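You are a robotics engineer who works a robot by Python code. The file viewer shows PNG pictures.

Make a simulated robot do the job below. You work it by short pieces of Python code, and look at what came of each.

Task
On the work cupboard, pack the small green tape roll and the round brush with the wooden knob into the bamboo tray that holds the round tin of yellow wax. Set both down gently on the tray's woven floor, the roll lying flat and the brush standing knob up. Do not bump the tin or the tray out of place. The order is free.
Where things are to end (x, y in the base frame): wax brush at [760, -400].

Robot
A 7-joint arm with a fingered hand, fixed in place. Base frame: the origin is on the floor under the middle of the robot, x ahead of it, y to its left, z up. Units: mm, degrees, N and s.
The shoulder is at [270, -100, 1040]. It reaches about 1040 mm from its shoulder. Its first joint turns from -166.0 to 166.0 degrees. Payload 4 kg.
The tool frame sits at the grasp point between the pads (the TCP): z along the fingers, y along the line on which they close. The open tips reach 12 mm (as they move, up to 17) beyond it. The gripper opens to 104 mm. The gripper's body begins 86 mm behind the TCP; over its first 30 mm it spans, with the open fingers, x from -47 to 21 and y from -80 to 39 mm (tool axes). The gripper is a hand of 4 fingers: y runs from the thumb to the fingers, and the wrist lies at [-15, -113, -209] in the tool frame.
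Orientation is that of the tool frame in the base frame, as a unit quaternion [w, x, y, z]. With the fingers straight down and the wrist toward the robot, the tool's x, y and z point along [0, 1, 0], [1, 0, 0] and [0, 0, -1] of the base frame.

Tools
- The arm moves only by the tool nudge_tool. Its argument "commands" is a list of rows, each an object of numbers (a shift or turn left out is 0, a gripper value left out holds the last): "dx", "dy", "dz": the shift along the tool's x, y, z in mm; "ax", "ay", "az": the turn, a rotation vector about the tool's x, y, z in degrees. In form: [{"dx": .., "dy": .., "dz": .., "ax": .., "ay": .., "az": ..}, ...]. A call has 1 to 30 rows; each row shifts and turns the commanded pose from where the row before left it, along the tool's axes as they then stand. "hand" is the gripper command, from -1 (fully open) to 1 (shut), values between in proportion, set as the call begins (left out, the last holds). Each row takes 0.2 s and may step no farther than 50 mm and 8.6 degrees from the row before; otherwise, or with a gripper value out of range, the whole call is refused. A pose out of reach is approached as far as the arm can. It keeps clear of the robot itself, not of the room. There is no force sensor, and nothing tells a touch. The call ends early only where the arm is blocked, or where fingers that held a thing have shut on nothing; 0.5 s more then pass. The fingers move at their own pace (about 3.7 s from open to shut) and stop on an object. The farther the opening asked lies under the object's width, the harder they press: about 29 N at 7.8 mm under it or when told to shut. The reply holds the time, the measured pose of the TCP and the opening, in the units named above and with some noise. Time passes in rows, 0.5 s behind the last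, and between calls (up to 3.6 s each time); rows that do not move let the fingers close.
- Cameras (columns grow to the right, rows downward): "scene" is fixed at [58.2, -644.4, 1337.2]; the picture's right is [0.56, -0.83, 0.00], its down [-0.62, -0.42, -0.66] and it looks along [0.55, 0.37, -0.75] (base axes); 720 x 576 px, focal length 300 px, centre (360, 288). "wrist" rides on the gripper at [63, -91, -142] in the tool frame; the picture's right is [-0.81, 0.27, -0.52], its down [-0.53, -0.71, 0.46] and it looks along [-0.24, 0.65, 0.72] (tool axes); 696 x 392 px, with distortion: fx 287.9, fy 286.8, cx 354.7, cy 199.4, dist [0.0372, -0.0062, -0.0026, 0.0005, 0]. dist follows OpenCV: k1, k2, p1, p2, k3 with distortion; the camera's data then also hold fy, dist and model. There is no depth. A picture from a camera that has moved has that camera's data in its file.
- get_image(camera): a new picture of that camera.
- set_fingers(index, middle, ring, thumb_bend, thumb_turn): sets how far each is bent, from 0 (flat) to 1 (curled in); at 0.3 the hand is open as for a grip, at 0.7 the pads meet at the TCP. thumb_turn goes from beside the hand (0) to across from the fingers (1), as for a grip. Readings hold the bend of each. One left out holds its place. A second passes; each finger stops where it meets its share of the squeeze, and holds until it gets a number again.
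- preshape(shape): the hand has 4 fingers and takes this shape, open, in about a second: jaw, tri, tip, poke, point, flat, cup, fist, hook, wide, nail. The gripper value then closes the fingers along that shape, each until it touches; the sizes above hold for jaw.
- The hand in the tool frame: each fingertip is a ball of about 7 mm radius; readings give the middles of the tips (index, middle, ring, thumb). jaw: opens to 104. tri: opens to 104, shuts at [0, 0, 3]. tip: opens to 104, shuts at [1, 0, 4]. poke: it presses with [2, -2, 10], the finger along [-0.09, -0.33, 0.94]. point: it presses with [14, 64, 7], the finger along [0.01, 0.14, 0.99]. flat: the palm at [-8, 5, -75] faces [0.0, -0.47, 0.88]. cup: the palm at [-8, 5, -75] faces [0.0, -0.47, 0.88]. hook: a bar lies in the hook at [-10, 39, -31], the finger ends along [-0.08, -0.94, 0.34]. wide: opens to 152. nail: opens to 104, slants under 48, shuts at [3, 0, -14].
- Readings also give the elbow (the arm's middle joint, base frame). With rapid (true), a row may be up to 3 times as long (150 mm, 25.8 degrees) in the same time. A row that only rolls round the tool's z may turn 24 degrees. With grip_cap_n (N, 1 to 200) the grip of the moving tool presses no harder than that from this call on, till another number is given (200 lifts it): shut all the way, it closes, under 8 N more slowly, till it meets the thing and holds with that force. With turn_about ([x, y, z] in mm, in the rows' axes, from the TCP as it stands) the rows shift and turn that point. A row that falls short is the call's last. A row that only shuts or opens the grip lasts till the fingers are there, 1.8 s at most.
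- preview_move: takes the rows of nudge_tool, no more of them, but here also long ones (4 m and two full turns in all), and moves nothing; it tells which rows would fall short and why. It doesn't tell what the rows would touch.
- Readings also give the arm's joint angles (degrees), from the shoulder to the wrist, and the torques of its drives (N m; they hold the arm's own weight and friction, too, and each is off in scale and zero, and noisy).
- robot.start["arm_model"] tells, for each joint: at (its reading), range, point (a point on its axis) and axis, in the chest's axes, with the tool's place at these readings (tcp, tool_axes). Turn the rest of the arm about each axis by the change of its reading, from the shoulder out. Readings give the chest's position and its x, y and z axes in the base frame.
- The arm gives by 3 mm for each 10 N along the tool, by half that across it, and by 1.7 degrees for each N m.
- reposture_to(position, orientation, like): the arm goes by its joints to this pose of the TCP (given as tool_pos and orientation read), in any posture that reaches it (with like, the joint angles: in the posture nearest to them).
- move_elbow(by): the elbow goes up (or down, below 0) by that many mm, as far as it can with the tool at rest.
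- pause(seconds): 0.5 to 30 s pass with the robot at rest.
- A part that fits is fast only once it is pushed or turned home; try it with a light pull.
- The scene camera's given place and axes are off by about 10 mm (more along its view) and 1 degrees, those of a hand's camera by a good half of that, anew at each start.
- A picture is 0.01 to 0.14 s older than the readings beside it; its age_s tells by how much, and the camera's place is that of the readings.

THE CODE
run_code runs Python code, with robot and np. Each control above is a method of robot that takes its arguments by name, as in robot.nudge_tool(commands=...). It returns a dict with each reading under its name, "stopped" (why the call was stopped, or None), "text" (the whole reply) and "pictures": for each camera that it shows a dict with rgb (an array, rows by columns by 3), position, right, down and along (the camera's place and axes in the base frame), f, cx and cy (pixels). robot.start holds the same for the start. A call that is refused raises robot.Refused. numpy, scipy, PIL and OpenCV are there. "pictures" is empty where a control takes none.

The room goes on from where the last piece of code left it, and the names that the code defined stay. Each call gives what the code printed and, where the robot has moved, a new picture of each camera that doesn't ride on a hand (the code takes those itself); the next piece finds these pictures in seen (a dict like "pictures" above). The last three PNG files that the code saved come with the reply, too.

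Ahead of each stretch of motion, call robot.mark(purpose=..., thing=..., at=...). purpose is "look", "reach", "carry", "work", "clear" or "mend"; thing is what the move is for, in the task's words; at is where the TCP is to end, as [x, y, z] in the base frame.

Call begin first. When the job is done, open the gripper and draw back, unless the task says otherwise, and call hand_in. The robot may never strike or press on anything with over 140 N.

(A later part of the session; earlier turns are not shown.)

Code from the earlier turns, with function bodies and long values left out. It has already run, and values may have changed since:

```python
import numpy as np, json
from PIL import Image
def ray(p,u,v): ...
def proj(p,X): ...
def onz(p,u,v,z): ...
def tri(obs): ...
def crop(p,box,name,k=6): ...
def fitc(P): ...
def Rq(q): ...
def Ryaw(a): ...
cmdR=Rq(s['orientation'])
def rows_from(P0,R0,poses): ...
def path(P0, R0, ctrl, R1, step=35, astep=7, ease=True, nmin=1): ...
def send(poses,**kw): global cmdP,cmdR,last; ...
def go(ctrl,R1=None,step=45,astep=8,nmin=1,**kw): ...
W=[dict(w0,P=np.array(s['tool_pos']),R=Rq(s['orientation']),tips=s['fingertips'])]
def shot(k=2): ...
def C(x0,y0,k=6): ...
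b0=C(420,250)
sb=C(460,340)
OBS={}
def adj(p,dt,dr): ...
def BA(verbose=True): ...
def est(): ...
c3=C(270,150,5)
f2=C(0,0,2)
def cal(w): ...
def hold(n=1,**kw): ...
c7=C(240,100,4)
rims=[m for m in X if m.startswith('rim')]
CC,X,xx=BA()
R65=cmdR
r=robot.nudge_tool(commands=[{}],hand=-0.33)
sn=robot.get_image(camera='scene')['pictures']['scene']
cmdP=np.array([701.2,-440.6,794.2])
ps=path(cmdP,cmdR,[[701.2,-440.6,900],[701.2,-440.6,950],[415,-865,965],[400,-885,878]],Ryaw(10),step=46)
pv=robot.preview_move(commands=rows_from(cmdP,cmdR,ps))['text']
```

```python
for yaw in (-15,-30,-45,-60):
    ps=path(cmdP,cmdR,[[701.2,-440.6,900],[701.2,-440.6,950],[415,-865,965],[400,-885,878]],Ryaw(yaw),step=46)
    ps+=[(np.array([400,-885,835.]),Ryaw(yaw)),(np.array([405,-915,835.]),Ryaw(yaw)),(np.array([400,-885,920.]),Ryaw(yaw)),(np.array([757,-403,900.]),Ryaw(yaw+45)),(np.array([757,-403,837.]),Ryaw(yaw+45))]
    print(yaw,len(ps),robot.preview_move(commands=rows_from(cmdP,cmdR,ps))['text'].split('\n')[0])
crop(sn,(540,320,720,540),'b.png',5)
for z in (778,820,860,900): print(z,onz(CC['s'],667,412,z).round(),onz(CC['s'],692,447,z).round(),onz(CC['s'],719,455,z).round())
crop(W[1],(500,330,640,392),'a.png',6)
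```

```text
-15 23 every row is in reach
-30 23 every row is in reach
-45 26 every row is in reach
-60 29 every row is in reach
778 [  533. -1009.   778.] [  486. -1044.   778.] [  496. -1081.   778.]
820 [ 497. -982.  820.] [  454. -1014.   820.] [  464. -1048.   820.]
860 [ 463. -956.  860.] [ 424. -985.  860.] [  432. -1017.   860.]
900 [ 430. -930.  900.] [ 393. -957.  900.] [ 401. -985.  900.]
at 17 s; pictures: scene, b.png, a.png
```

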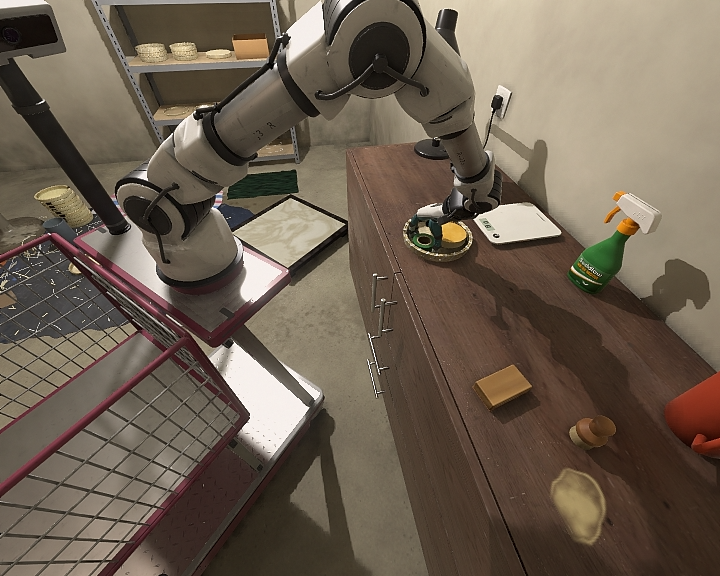

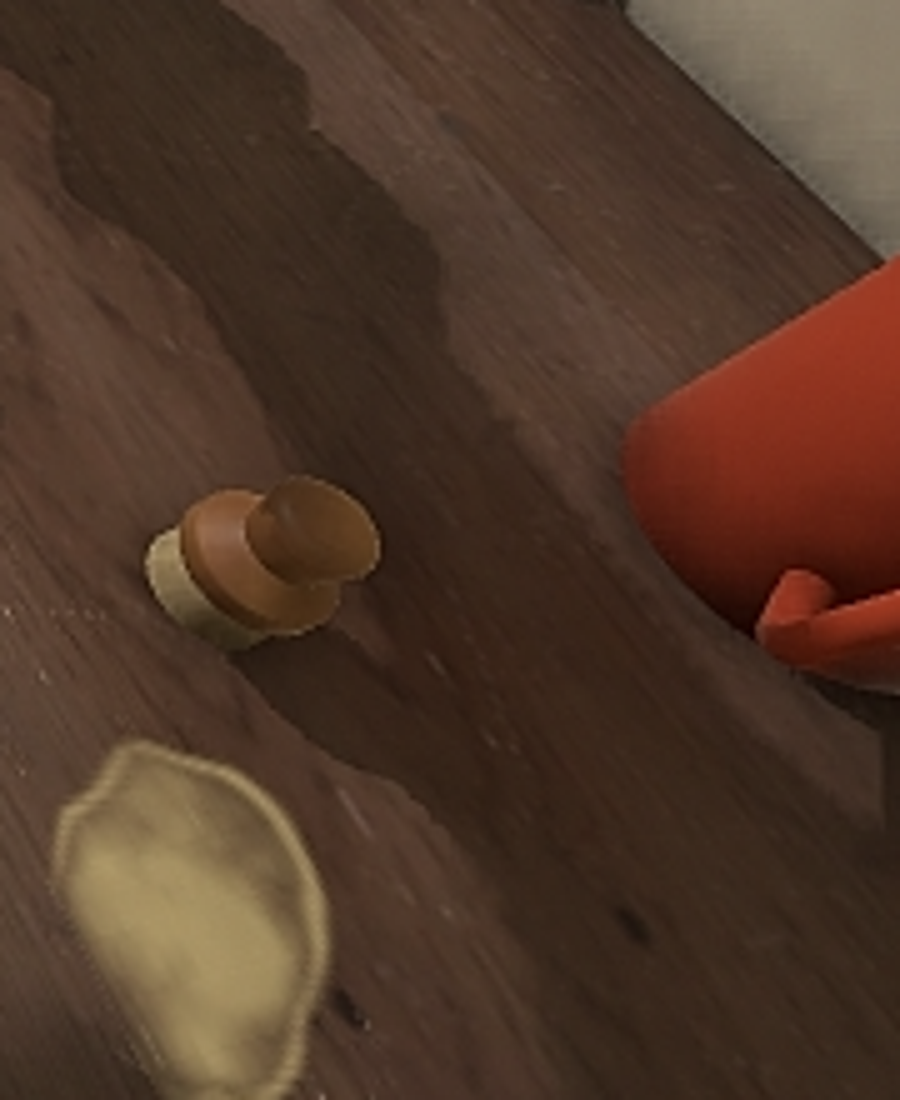

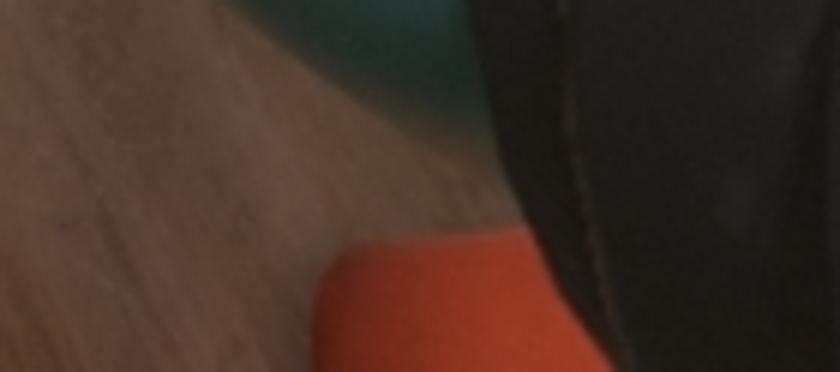

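```python
robot.mark(purpose='reach',thing='round brush with the wooden knob',at=[400,-885,838])
ps=path(cmdP,cmdR,[[701.2,-440.6,900],[701.2,-440.6,950],[410,-850,965],[400,-883,878]],Ryaw(-20),step=46)
send(ps); shot(); print(est()); crop(W[-1],(270,150,450,360),'c.png',5)
crop(robot.get_image(camera='scene')['pictures']['scene'],(380,180,580,330),'a.png',6)
```

```text
time: 21.4
tool_pos: [398.4, -882.2, 877.9]
orientation: [0.001, 0.818, 0.575, -0.001]
width: 69.5
shape: tri
bend: [0.44, 0.43, 0.95, 0.43, 0.99]
fingertips: [[9.1, 40.4, 4.7], [-8.9, 41.6, 3.9], [-24.7, -7.0, -56.4], [-0.1, -42.9, 3.3]]
joint angles: [90.8, 62.3, 4.9, 51.0, 36.2, 57.7, -86.6]
joint torques: [-0.19, -32.91, 1.39, -8.81, 0.68, -0.12, -0.01]
elbow: [267.1, -494.8, 1201.5]
joints allow a turn about the tool's z of: [150.0, -20.0]
chest position: [270.9, -3.0, 1037.9]
chest axes: [[1.0, 0.0, -0.0013], [0.0, 1.0, 0.0028], [0.0013, -0.0028, 1.0]]
cmd [ 400. -883.  878.] stopped None
[ 399.33042923 -882.95457649  877.9096261 ]
at 21 s; pictures: scene, w10.png, c.png, a.png
```

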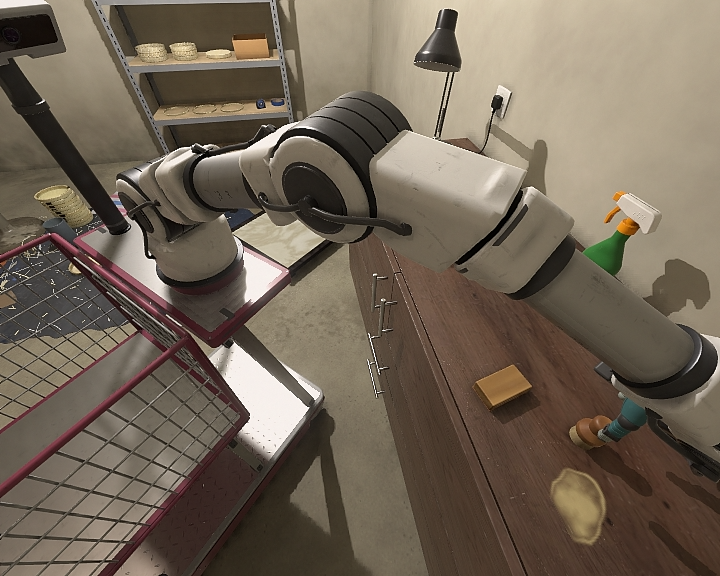

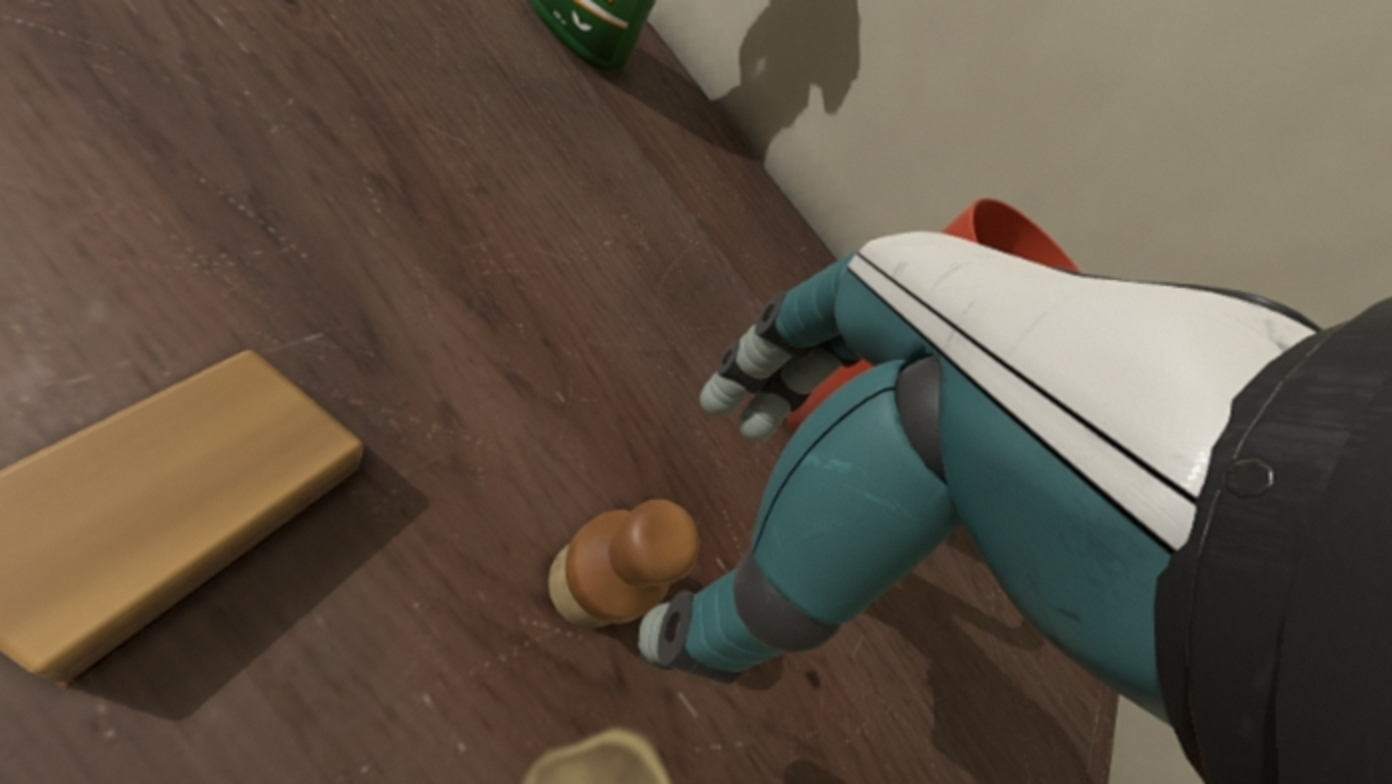

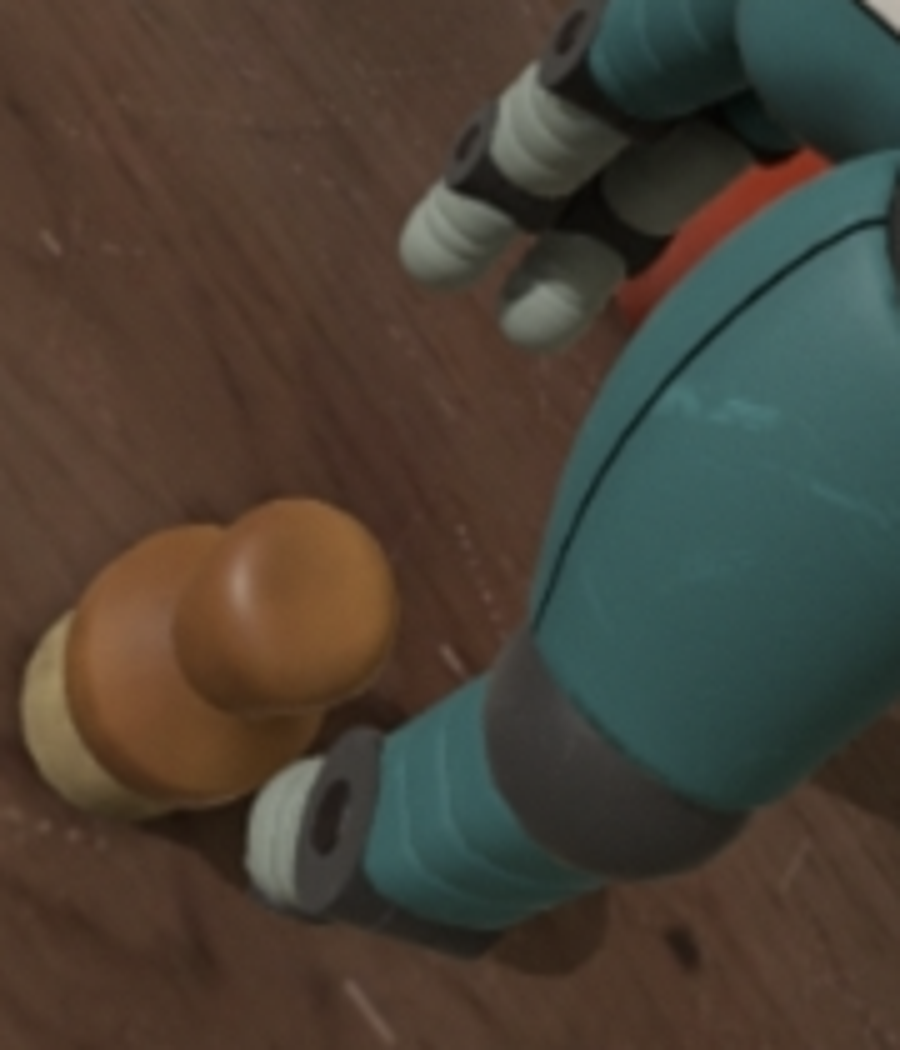

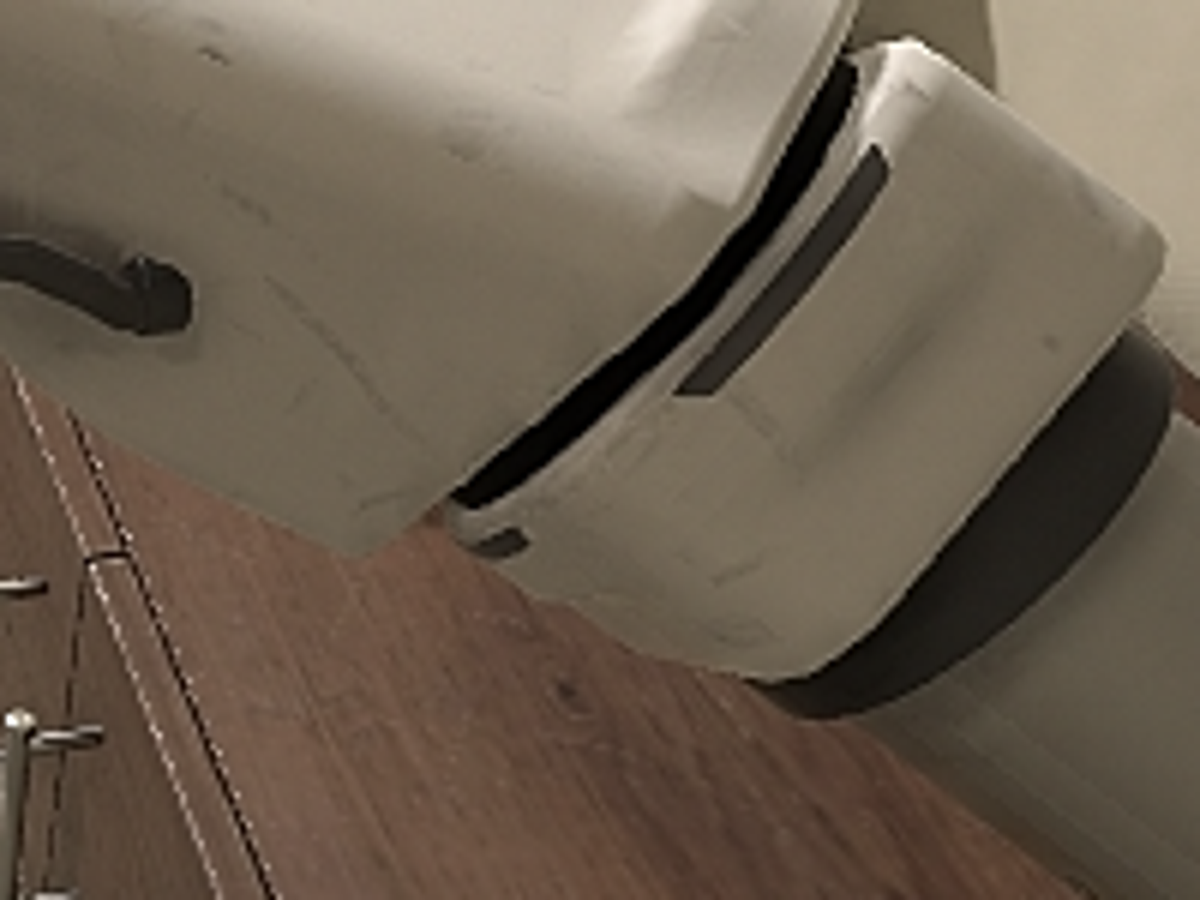

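```python
cw=cal(W[10])
OBS['T_speck'][10]=f2(109,734); OBS['T_knot2']={'s':C(540,320,5)(633,924),0:b0(520,478),10:c3(683,947)}
OBS['blk1']={'s':sb(317,149),10:f2(249,351)}; OBS['blk2']={'s':sb(432,277),10:f2(362,443)}
print(proj(cw,X['T_speck'])*2, proj(cw,X['T_stain'])*2)
OBS['T_speck'].pop(10)
d=proj(cw,X['T_speck'])[0]-f2(109,734)
if np.linalg.norm(d)<8: OBS['T_speck'][10]=f2(109,734)
OBS['knob']={'s':sb(856,516),10:c3(287,605)}
CC,X,xx=BA(); zt=xx[12]
print('base',fitc([onz(CC[10],*c3(u,v),zt) for u,v in [(60,618),(33,655),(22,705),(32,755),(65,797),(120,818)]]))
print('body',tri([(CC['s'],*sb(792,553)),(CC[10],*c3(197,664))]))
sil=[(CC[10],c3(u,v)) for u,v in [(300,497),(350,513),(385,555),(398,610),(385,660),(350,698),(260,505),(230,525),(190,524),(130,548),(85,595),(320,730),(270,782),(200,806)]]
sil+=[(CC['s'],sb(u,v)) for u,v in [(840,451),(880,461),(920,492),(937,535),(925,565),(895,578),(810,462),(765,467),(720,480),(885,605),(860,632),(820,642)]]
sil+=[(CC[0],b0(u,v)) for u,v in [(420,168),(400,177),(385,183),(355,170),(320,178),(465,245),(440,250),(418,255),(405,280),(375,293)]]
ax=X['knob'][:2]
for z in range(790,856,3): print(z,round(min(np.linalg.norm(onz(c,*uv,z)[:2]-ax) for c,uv in sil),1),end=' | ')
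print()
for z in range(820,846,3): print(z,[round(np.linalg.norm(onz(CC[10],*c3(u,v),z)[:2]-ax),1) for u,v in [(175,620),(185,670),(225,708),(190,570)]])
w=W[10]; print('tcp cam',w['position']-w['R']@np.array([62.6,-91,-142])+xx[14+60:14+63])
```

```text
[[427.11494577 693.02850495]] [[541.84581424 749.81619872]]
cost 23.258098632831143 scene [ 5.27 -5.53 -6.67  0.02 -0.33 -0.45] wrist [ 0.58 -3.79 -1.78 -0.29 -0.65  0.03] table,rim [779.  804.3] [1.8 1.7]
[[-0.01  0.14  0.2  -0.02 -0.01 -0.01]
 [ 0.4  -0.21  0.36 -0.02  0.02  0.04]
 [-0.2   0.71 -0.09  0.02  0.01 -0.07]
 [-0.05 -0.02  0.67  0.05 -0.09  0.08]
 [-0.03  0.2  -0.72  0.02  0.01 -0.04]
 [-0.42 -0.42 -0.64 -0.05  0.04  0.01]
 [-0.   -0.   -0.    0.    0.    0.  ]
 [-0.03 -0.38  0.36 -0.02 -0.01 -0.01]
 [-0.    0.   -0.    0.    0.   -0.  ]
 [-0.   -0.   -0.    0.   -0.    0.  ]
 [ 0.25  0.09 -0.06  0.   -0.01  0.02]]
T_knot [ 697.5 -333.7  779. ]
T_sp1 [ 664.1 -394.7  779. ]
T_sp2 [ 594.6 -463.8  779. ]
T_sp3 [ 567.1 -495.   779.1]
T_sp4 [ 531.4 -496.4  779. ]
gapi [ 578.7 -437.2  777. ]
gapo [ 566.1 -424.6  776.6]
h1 [ 571.6 -364.1  732.2]
h2 [ 506.1 -429.8  731.4]
tape [ 542.7 -544.7  799.1]
button [ 835.9 -598.9  797.5]
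T_stain [ 334.2 -870.3  779.1]
T_speck [ 351.7 -827.9  779. ]
T_knot2 [  364.5 -1003.4   779. ]
blk1 [ 455.5 -745.   799.8]
blk2 [ 429.3 -785.5  802.1]
knob [ 398.4 -883.5  838.1]
rim (array([ 744.5, -459.3]), np.float64(91.4), np.float64(0.19))
base (array([ 397.8, -883.4]), np.float64(18.9), np.float64(0.06))
body (array([ 396.32629548, -882.3070997 ,  811.07873552]), [0.5, 0.5])
790 19.1 | 793 19.1 | 796 19.3 | 799 19.6 | 802 20.0 | 805 20.5 | 808 20.7 | 811 20.6 | 814 20.0 | 817 18.1 | 820 15.1 | 823 13.2 | 826 12.7 | 829 13.5 | 832 13.2 | 835 12.8 | 838 13.9 | 841 14.2 | 844 13.2 | 847 12.9 | 850 10.7 | 853 8.1 | 
820 [np.float64(9.7), np.float64(9.5), np.float64(10.7), np.float64(12.2)]
823 [np.float64(10.8), np.float64(11.0), np.float64(11.7), np.float64(12.3)]
826 [np.float64(12.1), np.float64(12.6), np.float64(12.8), np.float64(12.5)]
829 [np.float64(13.4), np.float64(14.1), np.float64(13.9), np.float64(13.0)]
832 [np.float64(14.8), np.float64(15.6), np.float64(15.2), np.float64(13.7)]
835 [np.float64(16.2), np.float64(17.2), np.float64(16.5), np.float64(14.6)]
838 [np.float64(17.6), np.float64(18.7), np.float64(17.9), np.float64(15.5)]
841 [np.float64(19.0), np.float64(20.3), np.float64(19.3), np.float64(16.6)]
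844 [np.float64(20.5), np.float64(21.8), np.float64(20.7), np.float64(17.8)]
tcp cam [ 400.51106922 -883.6223365   877.8621733 ]
at 21 s; pictures: none, as the robot has not moved
```

```python
cmdP=np.array([400.0,-883.3,877.9])
robot.mark(purpose='reach',thing='round brush with the wooden knob',at=[397,-883,840])
go([[397.5,-883.2,865],[397.5,-883.2,840]],step=11,hand=-0.15)
shot(); print(est()); crop(W[-1],(270,150,450,360),'c.png',5)
crop(robot.get_image(camera='scene')['pictures']['scene'],(540,370,680,480),'a.png',7)
```

```text
time: 22.9
tool_pos: [397.6, -882.9, 839.2]
orientation: [0.001, 0.818, 0.575, -0.001]
width: 59.8
shape: tri
bend: [0.47, 0.47, 0.95, 0.47, 1.0]
fingertips: [[9.8, 37.2, 4.0], [-8.8, 37.1, 3.3], [-25.6, -7.1, -55.0], [0.5, -38.2, 3.1]]
joint angles: [91.3, 64.9, 5.7, 51.8, 36.6, 55.0, -89.0]
joint torques: [-0.61, -32.25, 1.57, -9.03, 0.61, -0.04, 0.03]
elbow: [264.4, -501.2, 1183.5]
joints allow a turn about the tool's z of: [160.0, -20.0]
chest position: [270.9, -3.0, 1037.9]
chest axes: [[1.0, 0.0, -0.0013], [0.0, 1.0, 0.0028], [0.0013, -0.0028, 1.0]]
cmd [ 397.5 -883.2  840. ] stopped None
[ 397.78042923 -883.20457649  839.3096261 ]
at 23 s; pictures: scene, w11.png, c.png, a.png
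```

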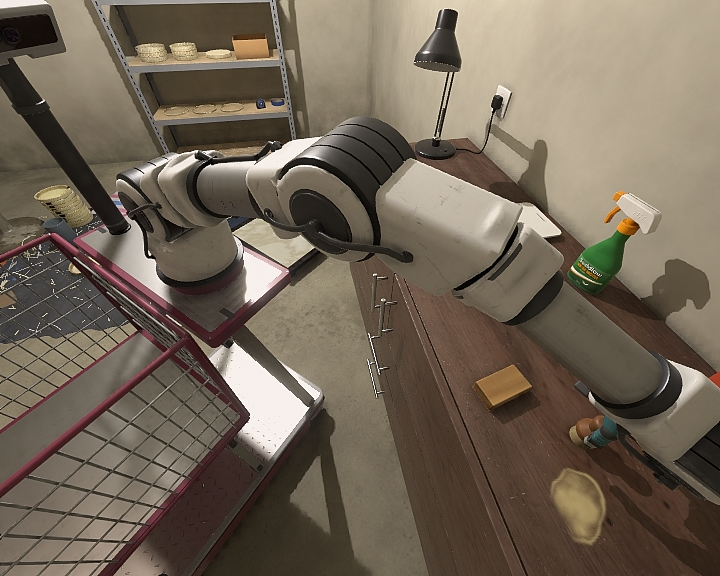

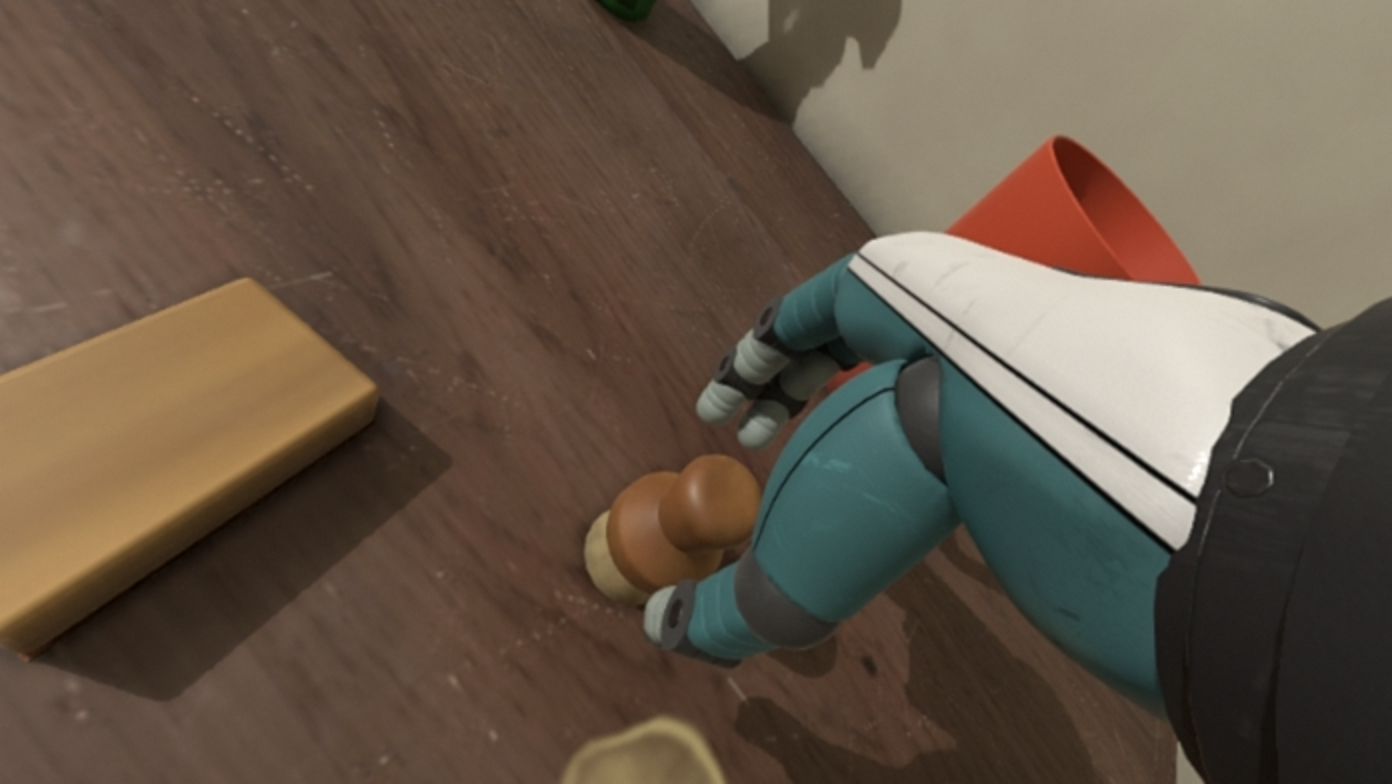

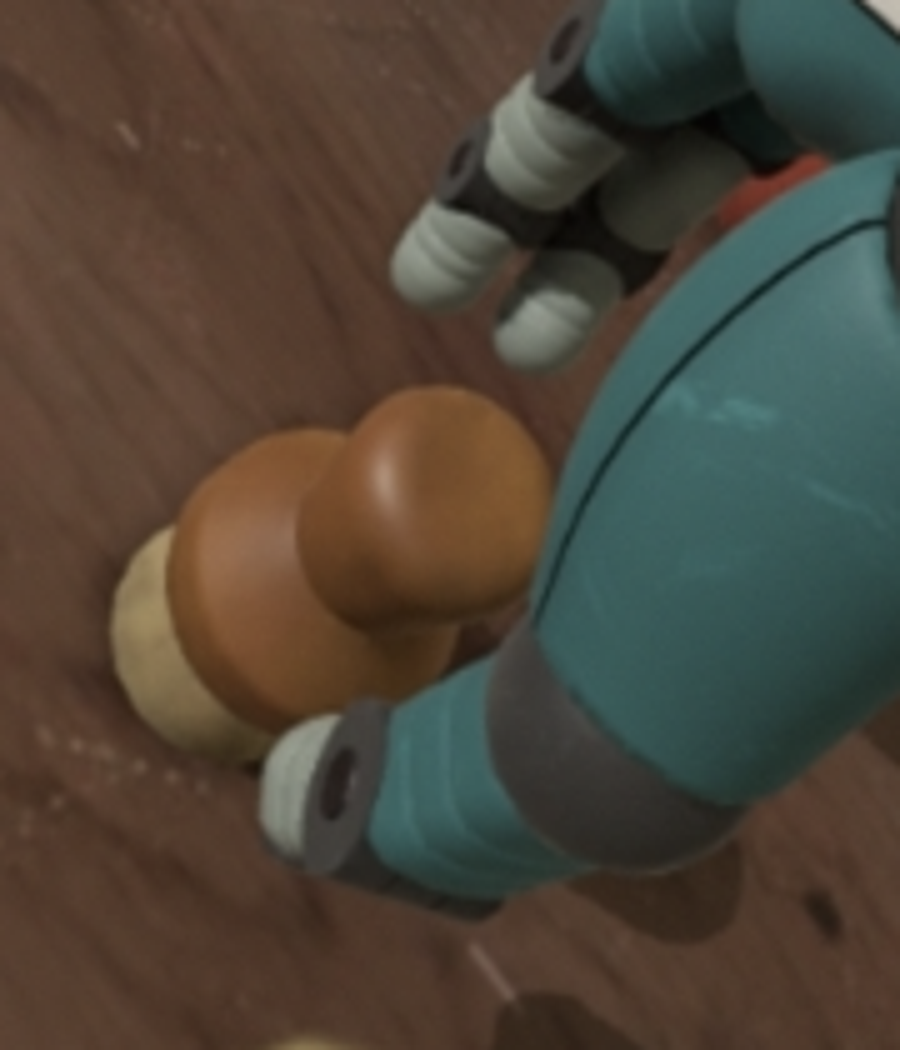

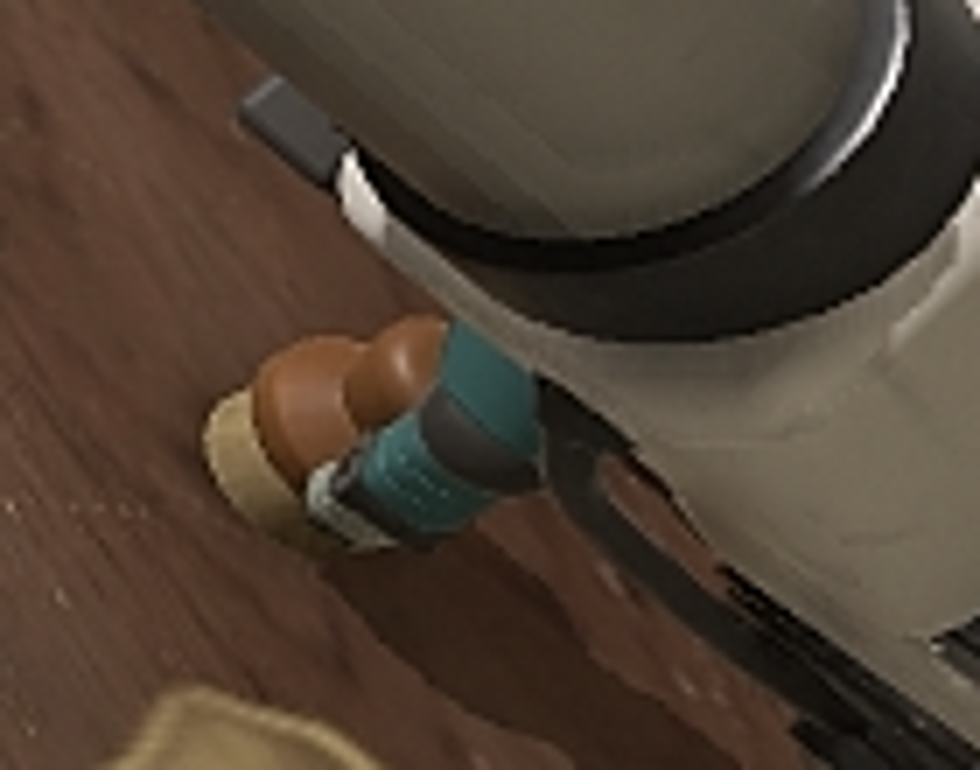

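```python
cw=cal(W[11]); w=W[11]
bs11=[(160,532),(125,570),(110,625),(122,680),(160,733),(210,760)]
b=fitc([onz(cw,*c3(u,v),zt) for u,v in bs11]); off=w['R'].T@(np.r_[b[0],zt]-est()); print(b,off, tri([(CC[10],*c3(287,605)),(cw,*c3(427,510))]))
if np.linalg.norm(off[:2])<3:
    r=robot.nudge_tool(commands=[{}],hand=1,grip_cap_n=8); last=r; print(r['text'])
    shot(); print(est()); crop(W[-1],(270,150,450,360),'c.png',5)
    crop(robot.get_image(camera='scene')['pictures']['scene'],(540,370,680,480),'a.png',7)
```

```text
(array([ 397.3, -884.3]), np.float64(19.1), np.float64(0.12)) [-1.02537484 -0.11046943 60.29306546] (array([ 399.2092398 , -885.41839268,  834.83824365]), [0.5, 0.5])
time: 25.2
tool_pos: [397.7, -883.1, 838.9]
orientation: [0.001, 0.818, 0.575, -0.001]
width: 15.7
shape: tri
bend: [0.65, 0.65, 0.98, 0.62, 1.0]
fingertips: [[10.7, 13.0, 4.7], [-8.7, 14.0, 3.9], [-24.5, -7.0, -59.2], [-1.2, -20.2, 2.6]]
joint angles: [91.3, 64.9, 5.7, 51.7, 36.6, 55.0, -89.0]
joint torques: [-0.37, -32.86, 1.66, -8.93, 0.64, 0.1, 0.07]
elbow: [264.4, -501.2, 1183.5]
joints allow a turn about the tool's z of: [160.0, -20.0]
chest position: [272.0, -2.7, 1037.9]
chest axes: [[1.0, 0.0, -0.0013], [0.0, 1.0, 0.0028], [0.0013, -0.0028, 1.0]]
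[ 397.93042923 -883.40457649  839.0096261 ]
at 25 s; pictures: scene, w12.png, c.png, a.png
```

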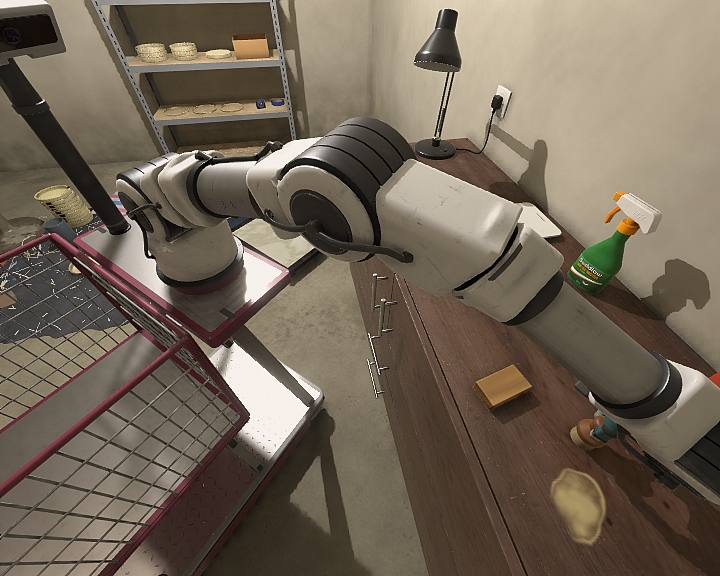

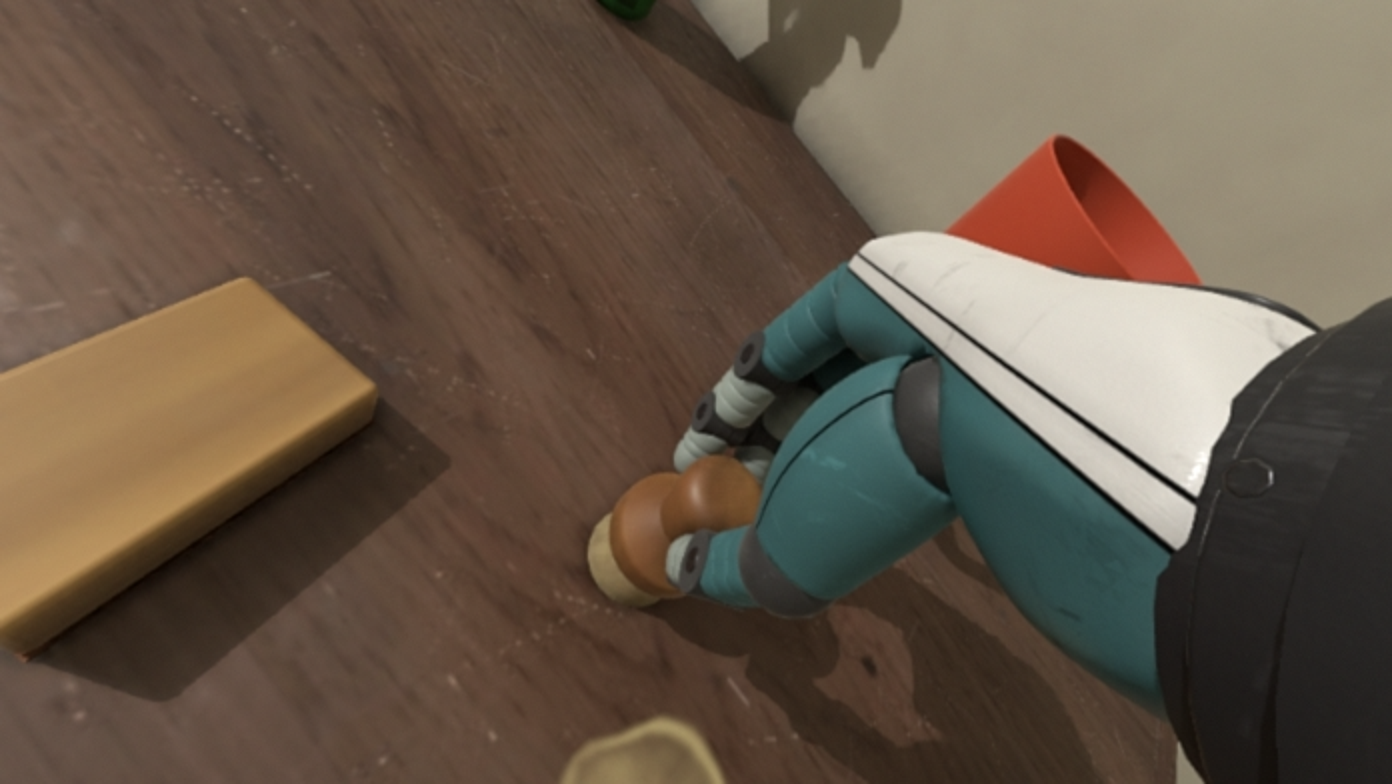

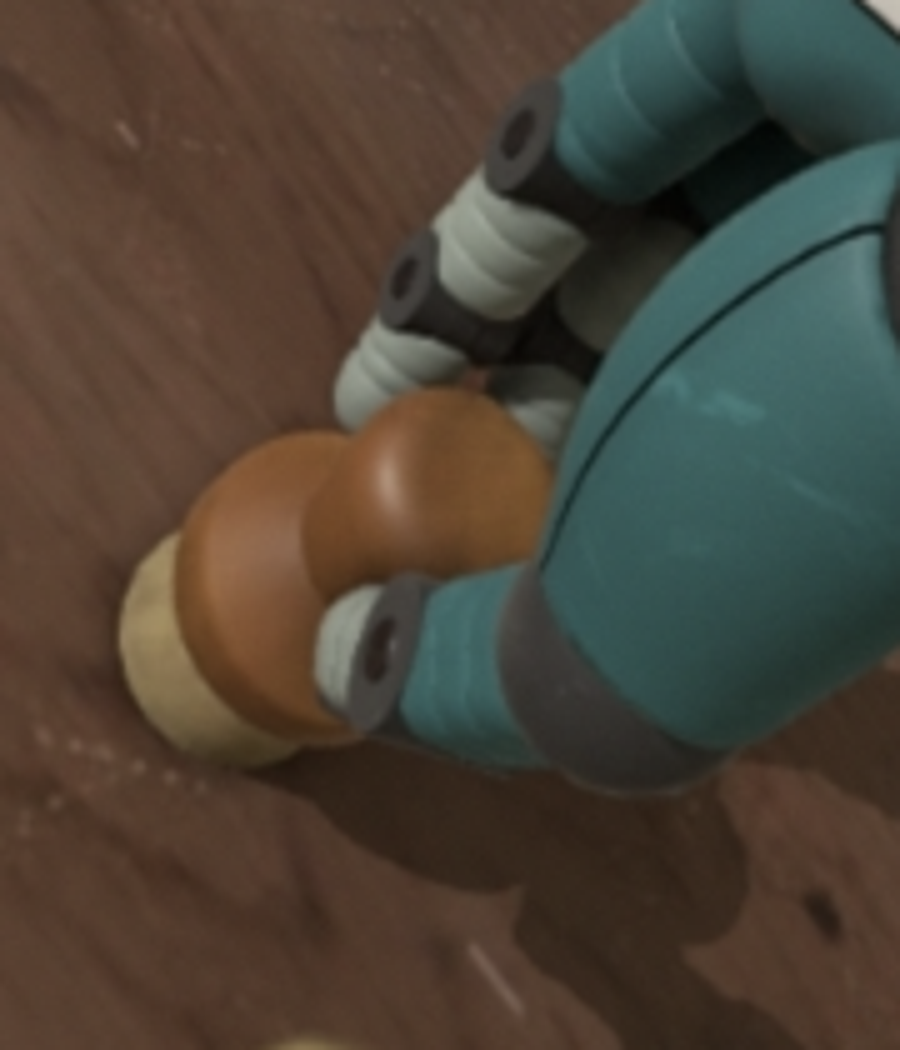

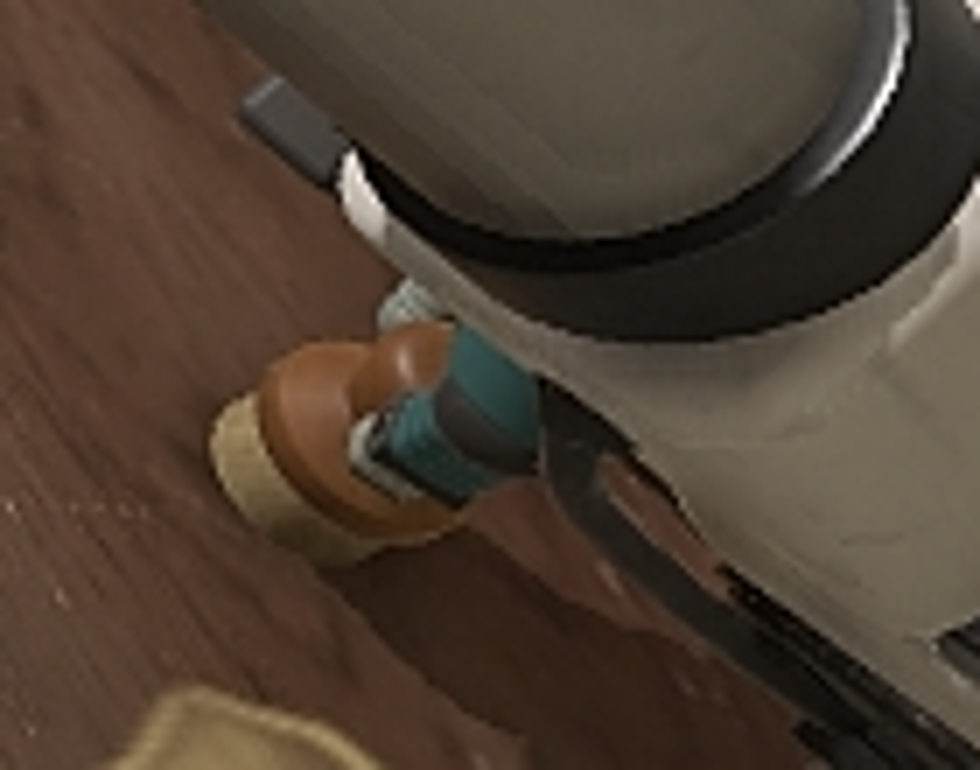

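```python
cmdP=np.array([397.9,-883.4,839.1])
robot.mark(purpose='carry',thing='round brush with the wooden knob',at=[759,-401,842])
ps=path(cmdP,cmdR,[[397.9,-883.4,930],[420,-850,950],[745,-420,950],[759,-401,880]],Ryaw(20),step=40)
pv=robot.preview_move(commands=rows_from(cmdP,cmdR,ps))['text']; print(len(ps),pv)
if pv.startswith('every row'):
    send(ps); shot(); print(est()); crop(W[-1],(240,100,480,392),'c.png',4)
    crop(robot.get_image(camera='scene')['pictures']['scene'],(390,180,490,275),'a.png',10)
```

```text
22 every row is in reach
fingertips at the last pose, as now bent (base frame): [[767.0, -387.0, 875.0], [775.0, -404.0, 876.0], [760.0, -426.0, 939.0], [740.0, -408.0, 877.0]]
time: 30.0
tool_pos: [758.2, -400.0, 880.1]
orientation: [0.001, 0.572, 0.82, -0.002]
width: 15.0
shape: tri
bend: [0.64, 0.65, 1.0, 0.62, 1.0]
fingertips: [[10.7, 13.0, 4.7], [-8.7, 14.0, 3.9], [-24.9, -4.2, -66.1], [1.4, -20.3, 3.5]]
joint angles: [63.4, 36.3, 27.6, 110.5, 43.3, 24.3, -101.4]
joint torques: [0.14, -22.24, 3.76, -6.4, 0.43, 0.07, -0.01]
elbow: [411.7, -341.8, 1359.7]
joints allow a turn about the tool's z of: [360.0, -170.0]
chest position: [271.2, -1.1, 1038.9]
chest axes: [[1.0, 0.0, -0.0017], [0.0, 1.0, 0.0019], [0.0017, -0.0019, 1.0]]
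cmd [ 759. -401.  880.] stopped None
[ 758.81414246 -400.12443479  880.07647928]
at 30 s; pictures: scene, w13.png, c.png, a.png
```

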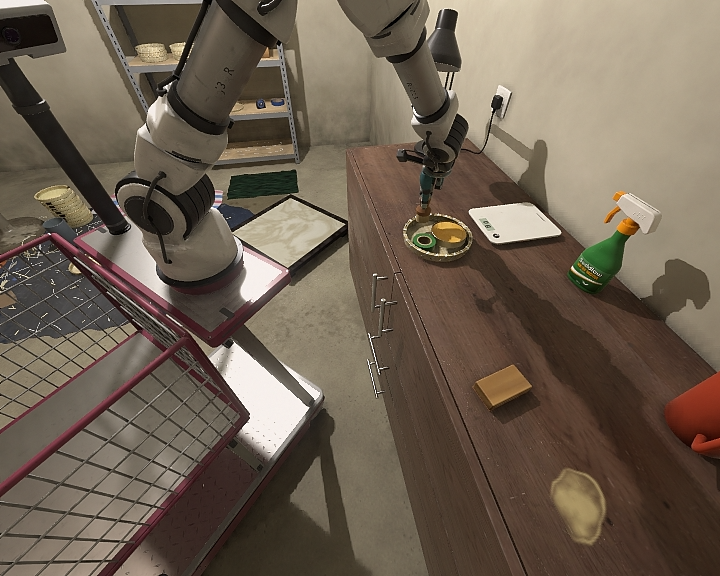

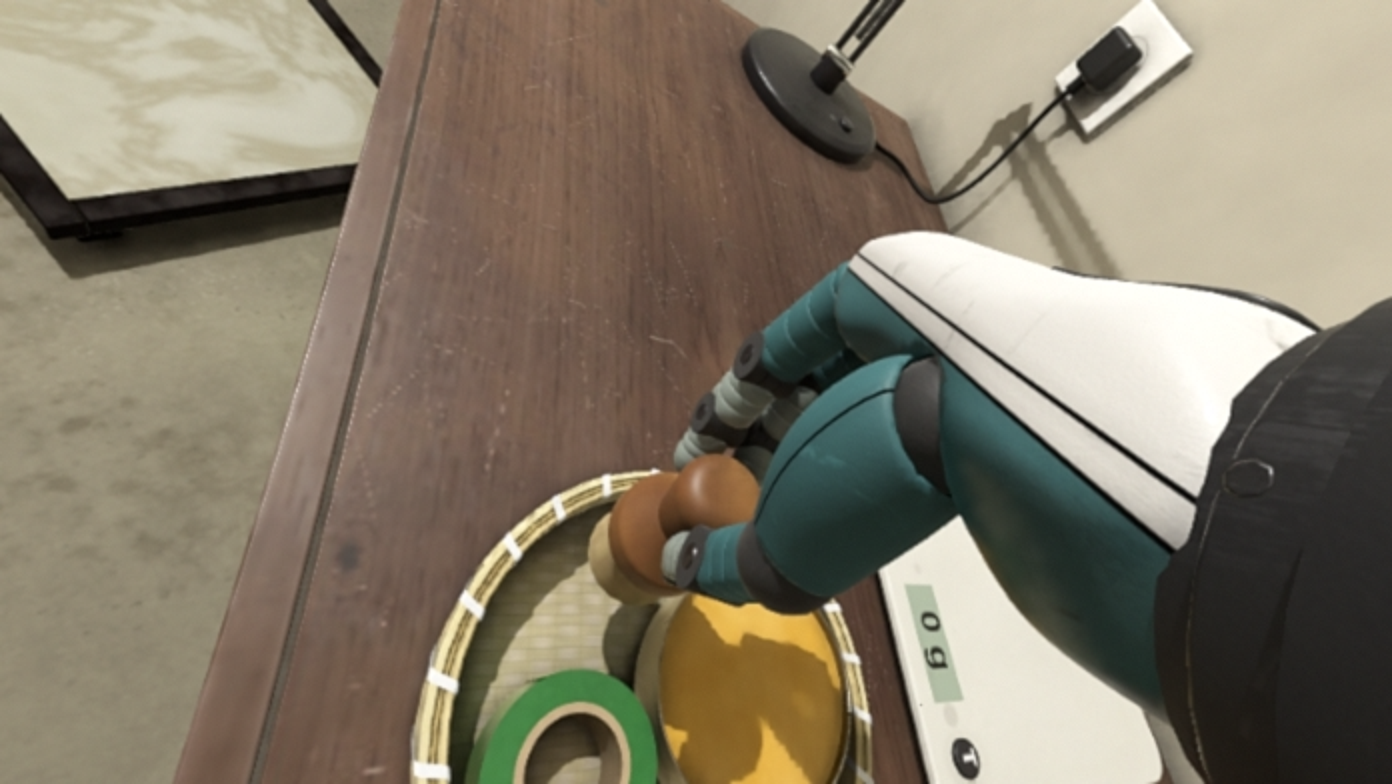

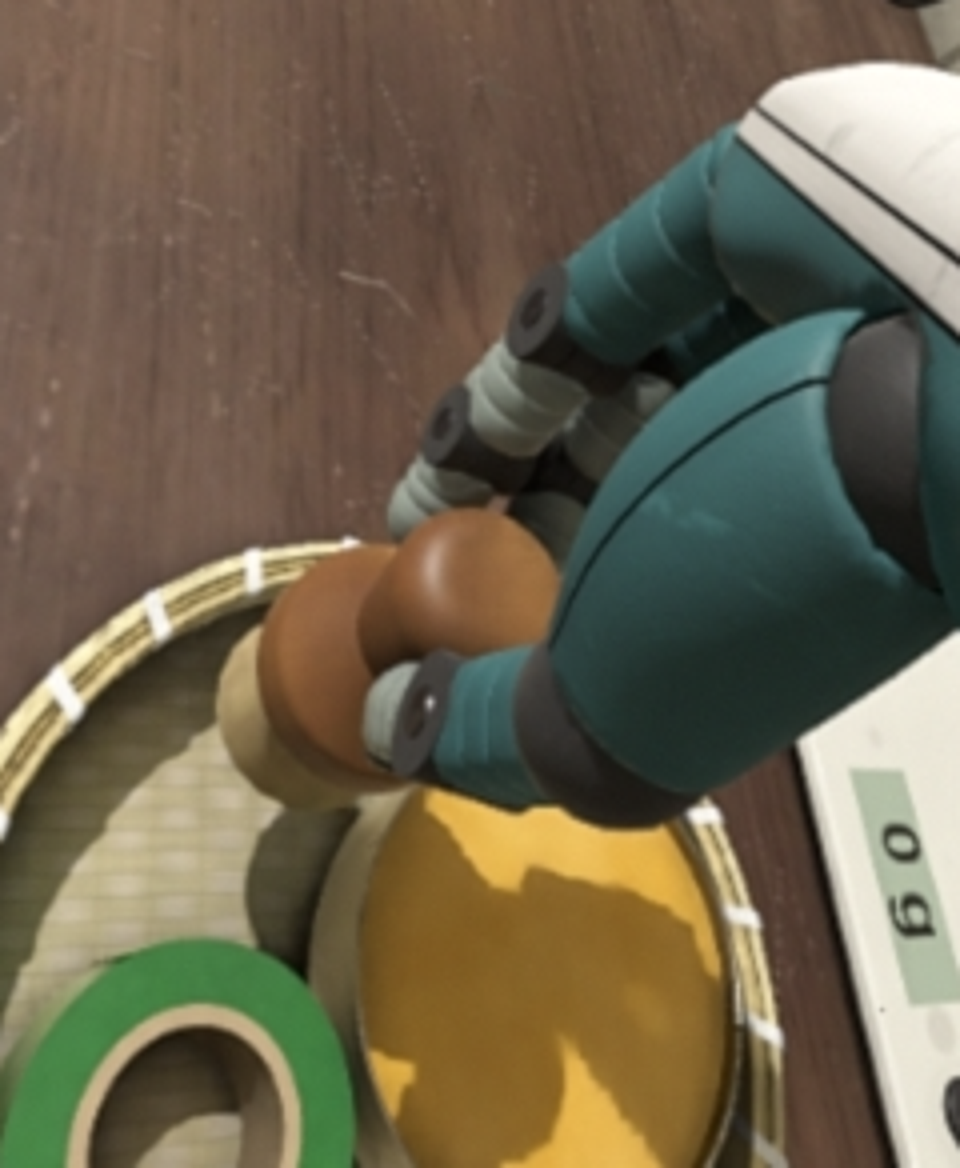

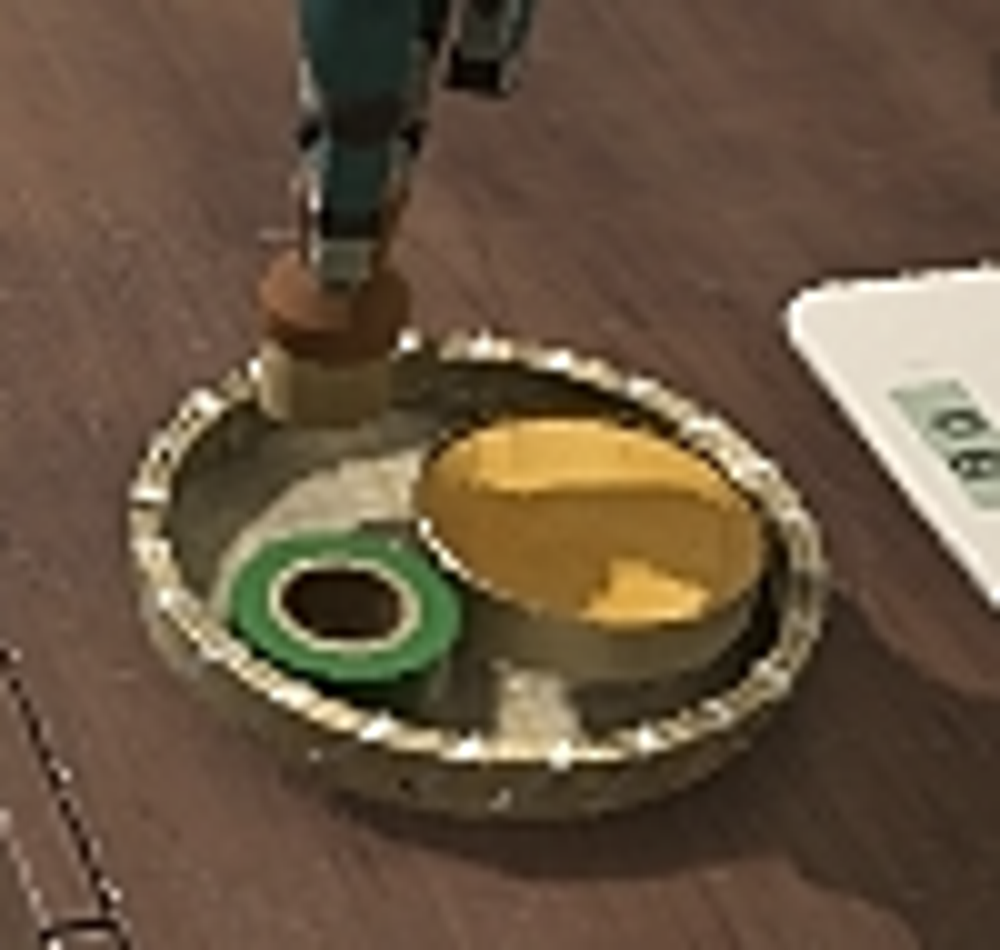

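```python
cw=cal(W[13]); w=W[13]
for t in [f2(432,771),f2(442,681),f2(471,605),c7(65,695),c7(157,616),c7(254,570)]:
    d=proj(cw,np.array([X[m] for m in rims]))-t; j=np.argmin(np.linalg.norm(d,axis=1)); print(rims[j],d[j].round(1)); OBS[rims[j]][13]=t
for m,uv in dict(T_knot=f2(347,556),button=f2(965,759)).items():
    print(m,(proj(cw,X[m])[0]-uv).round(1)); OBS[m][13]=uv
CC,X,xx=BA(False); zt=xx[12]; zr=xx[13]
print('inner rim',fitc([onz(CC[13],*uv,zr) for uv in [f2(451,773),f2(458,686),c7(78,716),c7(165,641),c7(255,592),c7(692,820),c7(727,917),c7(750,1028)]]))
for z in (801,804): print('tin',z,fitc([onz(CC[13],*c7(u,v),z) for u,v in [(412,792),(372,870),(356,970),(364,1070),(398,1160),(690,835),(724,920),(739,1020),(730,1120)]]))
print('tape',fitc([onz(CC[13],*c7(u,v),801.5) for u,v in [(200,937),(270,957),(325,1015),(355,1120),(130,958),(60,1030)]]))
P13=w['position']-w['R']@np.array([62.6,-91,-142])+xx[14+78:14+81]; print('tcp',P13)
print('brush base',fitc([onz(CC[13],*c7(u,v),P13[2]-(839-zt)) for u,v in [(250,632),(226,665),(216,710),(230,755),(262,793),(305,809)]]))
w=W[12]; b=fitc([onz(cal(w),*c3(u,v),zt) for u,v in [(168,538),(133,578),(119,635),(132,690),(170,740),(235,770)]]); print(b,w['R'].T@(np.r_[b[0],zt]-(w['position']-w['R']@np.array([62.6,-91,-142]))))
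im=np.hstack([W[12]['rgb'][200:320,280:400],W[13]['rgb'][200:320,280:400]]); Image.fromarray(im).resize((1440,720),Image.BICUBIC).save('a.png')
```

```text
rim4 [-2.4 -1.7]
rim5 [-1.1 -0.2]
rim6 [-0.6 -0.3]
rim7 [-1.2  0.2]
rim8 [-0.9 -0.2]
rim9 [-1.1  0.2]
T_knot [-0.1  1.3]
button [-0.6 -1.8]
cost 28.80188338101558 scene [ 5.53 -6.01 -6.27  0.07 -0.3  -0.45] wrist [ 0.78 -4.03 -1.81 -0.36 -0.66  0.1 ] table,rim [779.3 805. ] [1.6 1.6]
[[-0.    0.23  0.11 -0.    0.01  0.02]
 [ 0.34 -0.28  0.47  0.    0.02  0.03]
 [-0.2   0.59  0.09  0.03  0.01 -0.07]
 [ 0.   -0.1   0.87  0.05 -0.09  0.09]
 [ 0.    0.18 -0.66  0.02  0.01 -0.04]
 [-0.37 -0.41 -0.6  -0.05  0.04  0.01]
 [ 0.   -0.   -0.   -0.   -0.    0.  ]
 [ 0.04 -0.53  0.51 -0.01 -0.03 -0.01]
 [-0.   -0.   -0.    0.    0.   -0.  ]
 [ 0.    0.   -0.    0.    0.   -0.  ]
 [ 0.23  0.08 -0.11  0.01 -0.01  0.02]
 [-0.   -0.    0.    0.    0.    0.  ]
 [ 0.    0.    0.   -0.    0.    0.  ]
 [-0.14  0.33 -0.56 -0.04 -0.02 -0.03]]
rim (array([ 744.5, -459.7]), np.float64(91.5), np.float64(0.21))
inner rim (array([ 745. , -459.5]), np.float64(86.3), np.float64(0.26))
tin 801 (array([ 773.9, -484.6]), np.float64(50.7), np.float64(0.63))
tin 804 (array([ 772.2, -483.1]), np.float64(50.1), np.float64(0.62))
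tape (array([ 701.8, -440.5]), np.float64(30.0), np.float64(0.37))
tcp [ 759.29054176 -399.9207441   879.49454878]
brush base (array([ 759.9, -402.5]), np.float64(18.7), np.float64(0.12))
(array([ 396.5, -886. ]), np.float64(19.3), np.float64(0.14)) [-2.55107862 -0.81621529 59.86004954]
at 30 s; pictures: a.png
```

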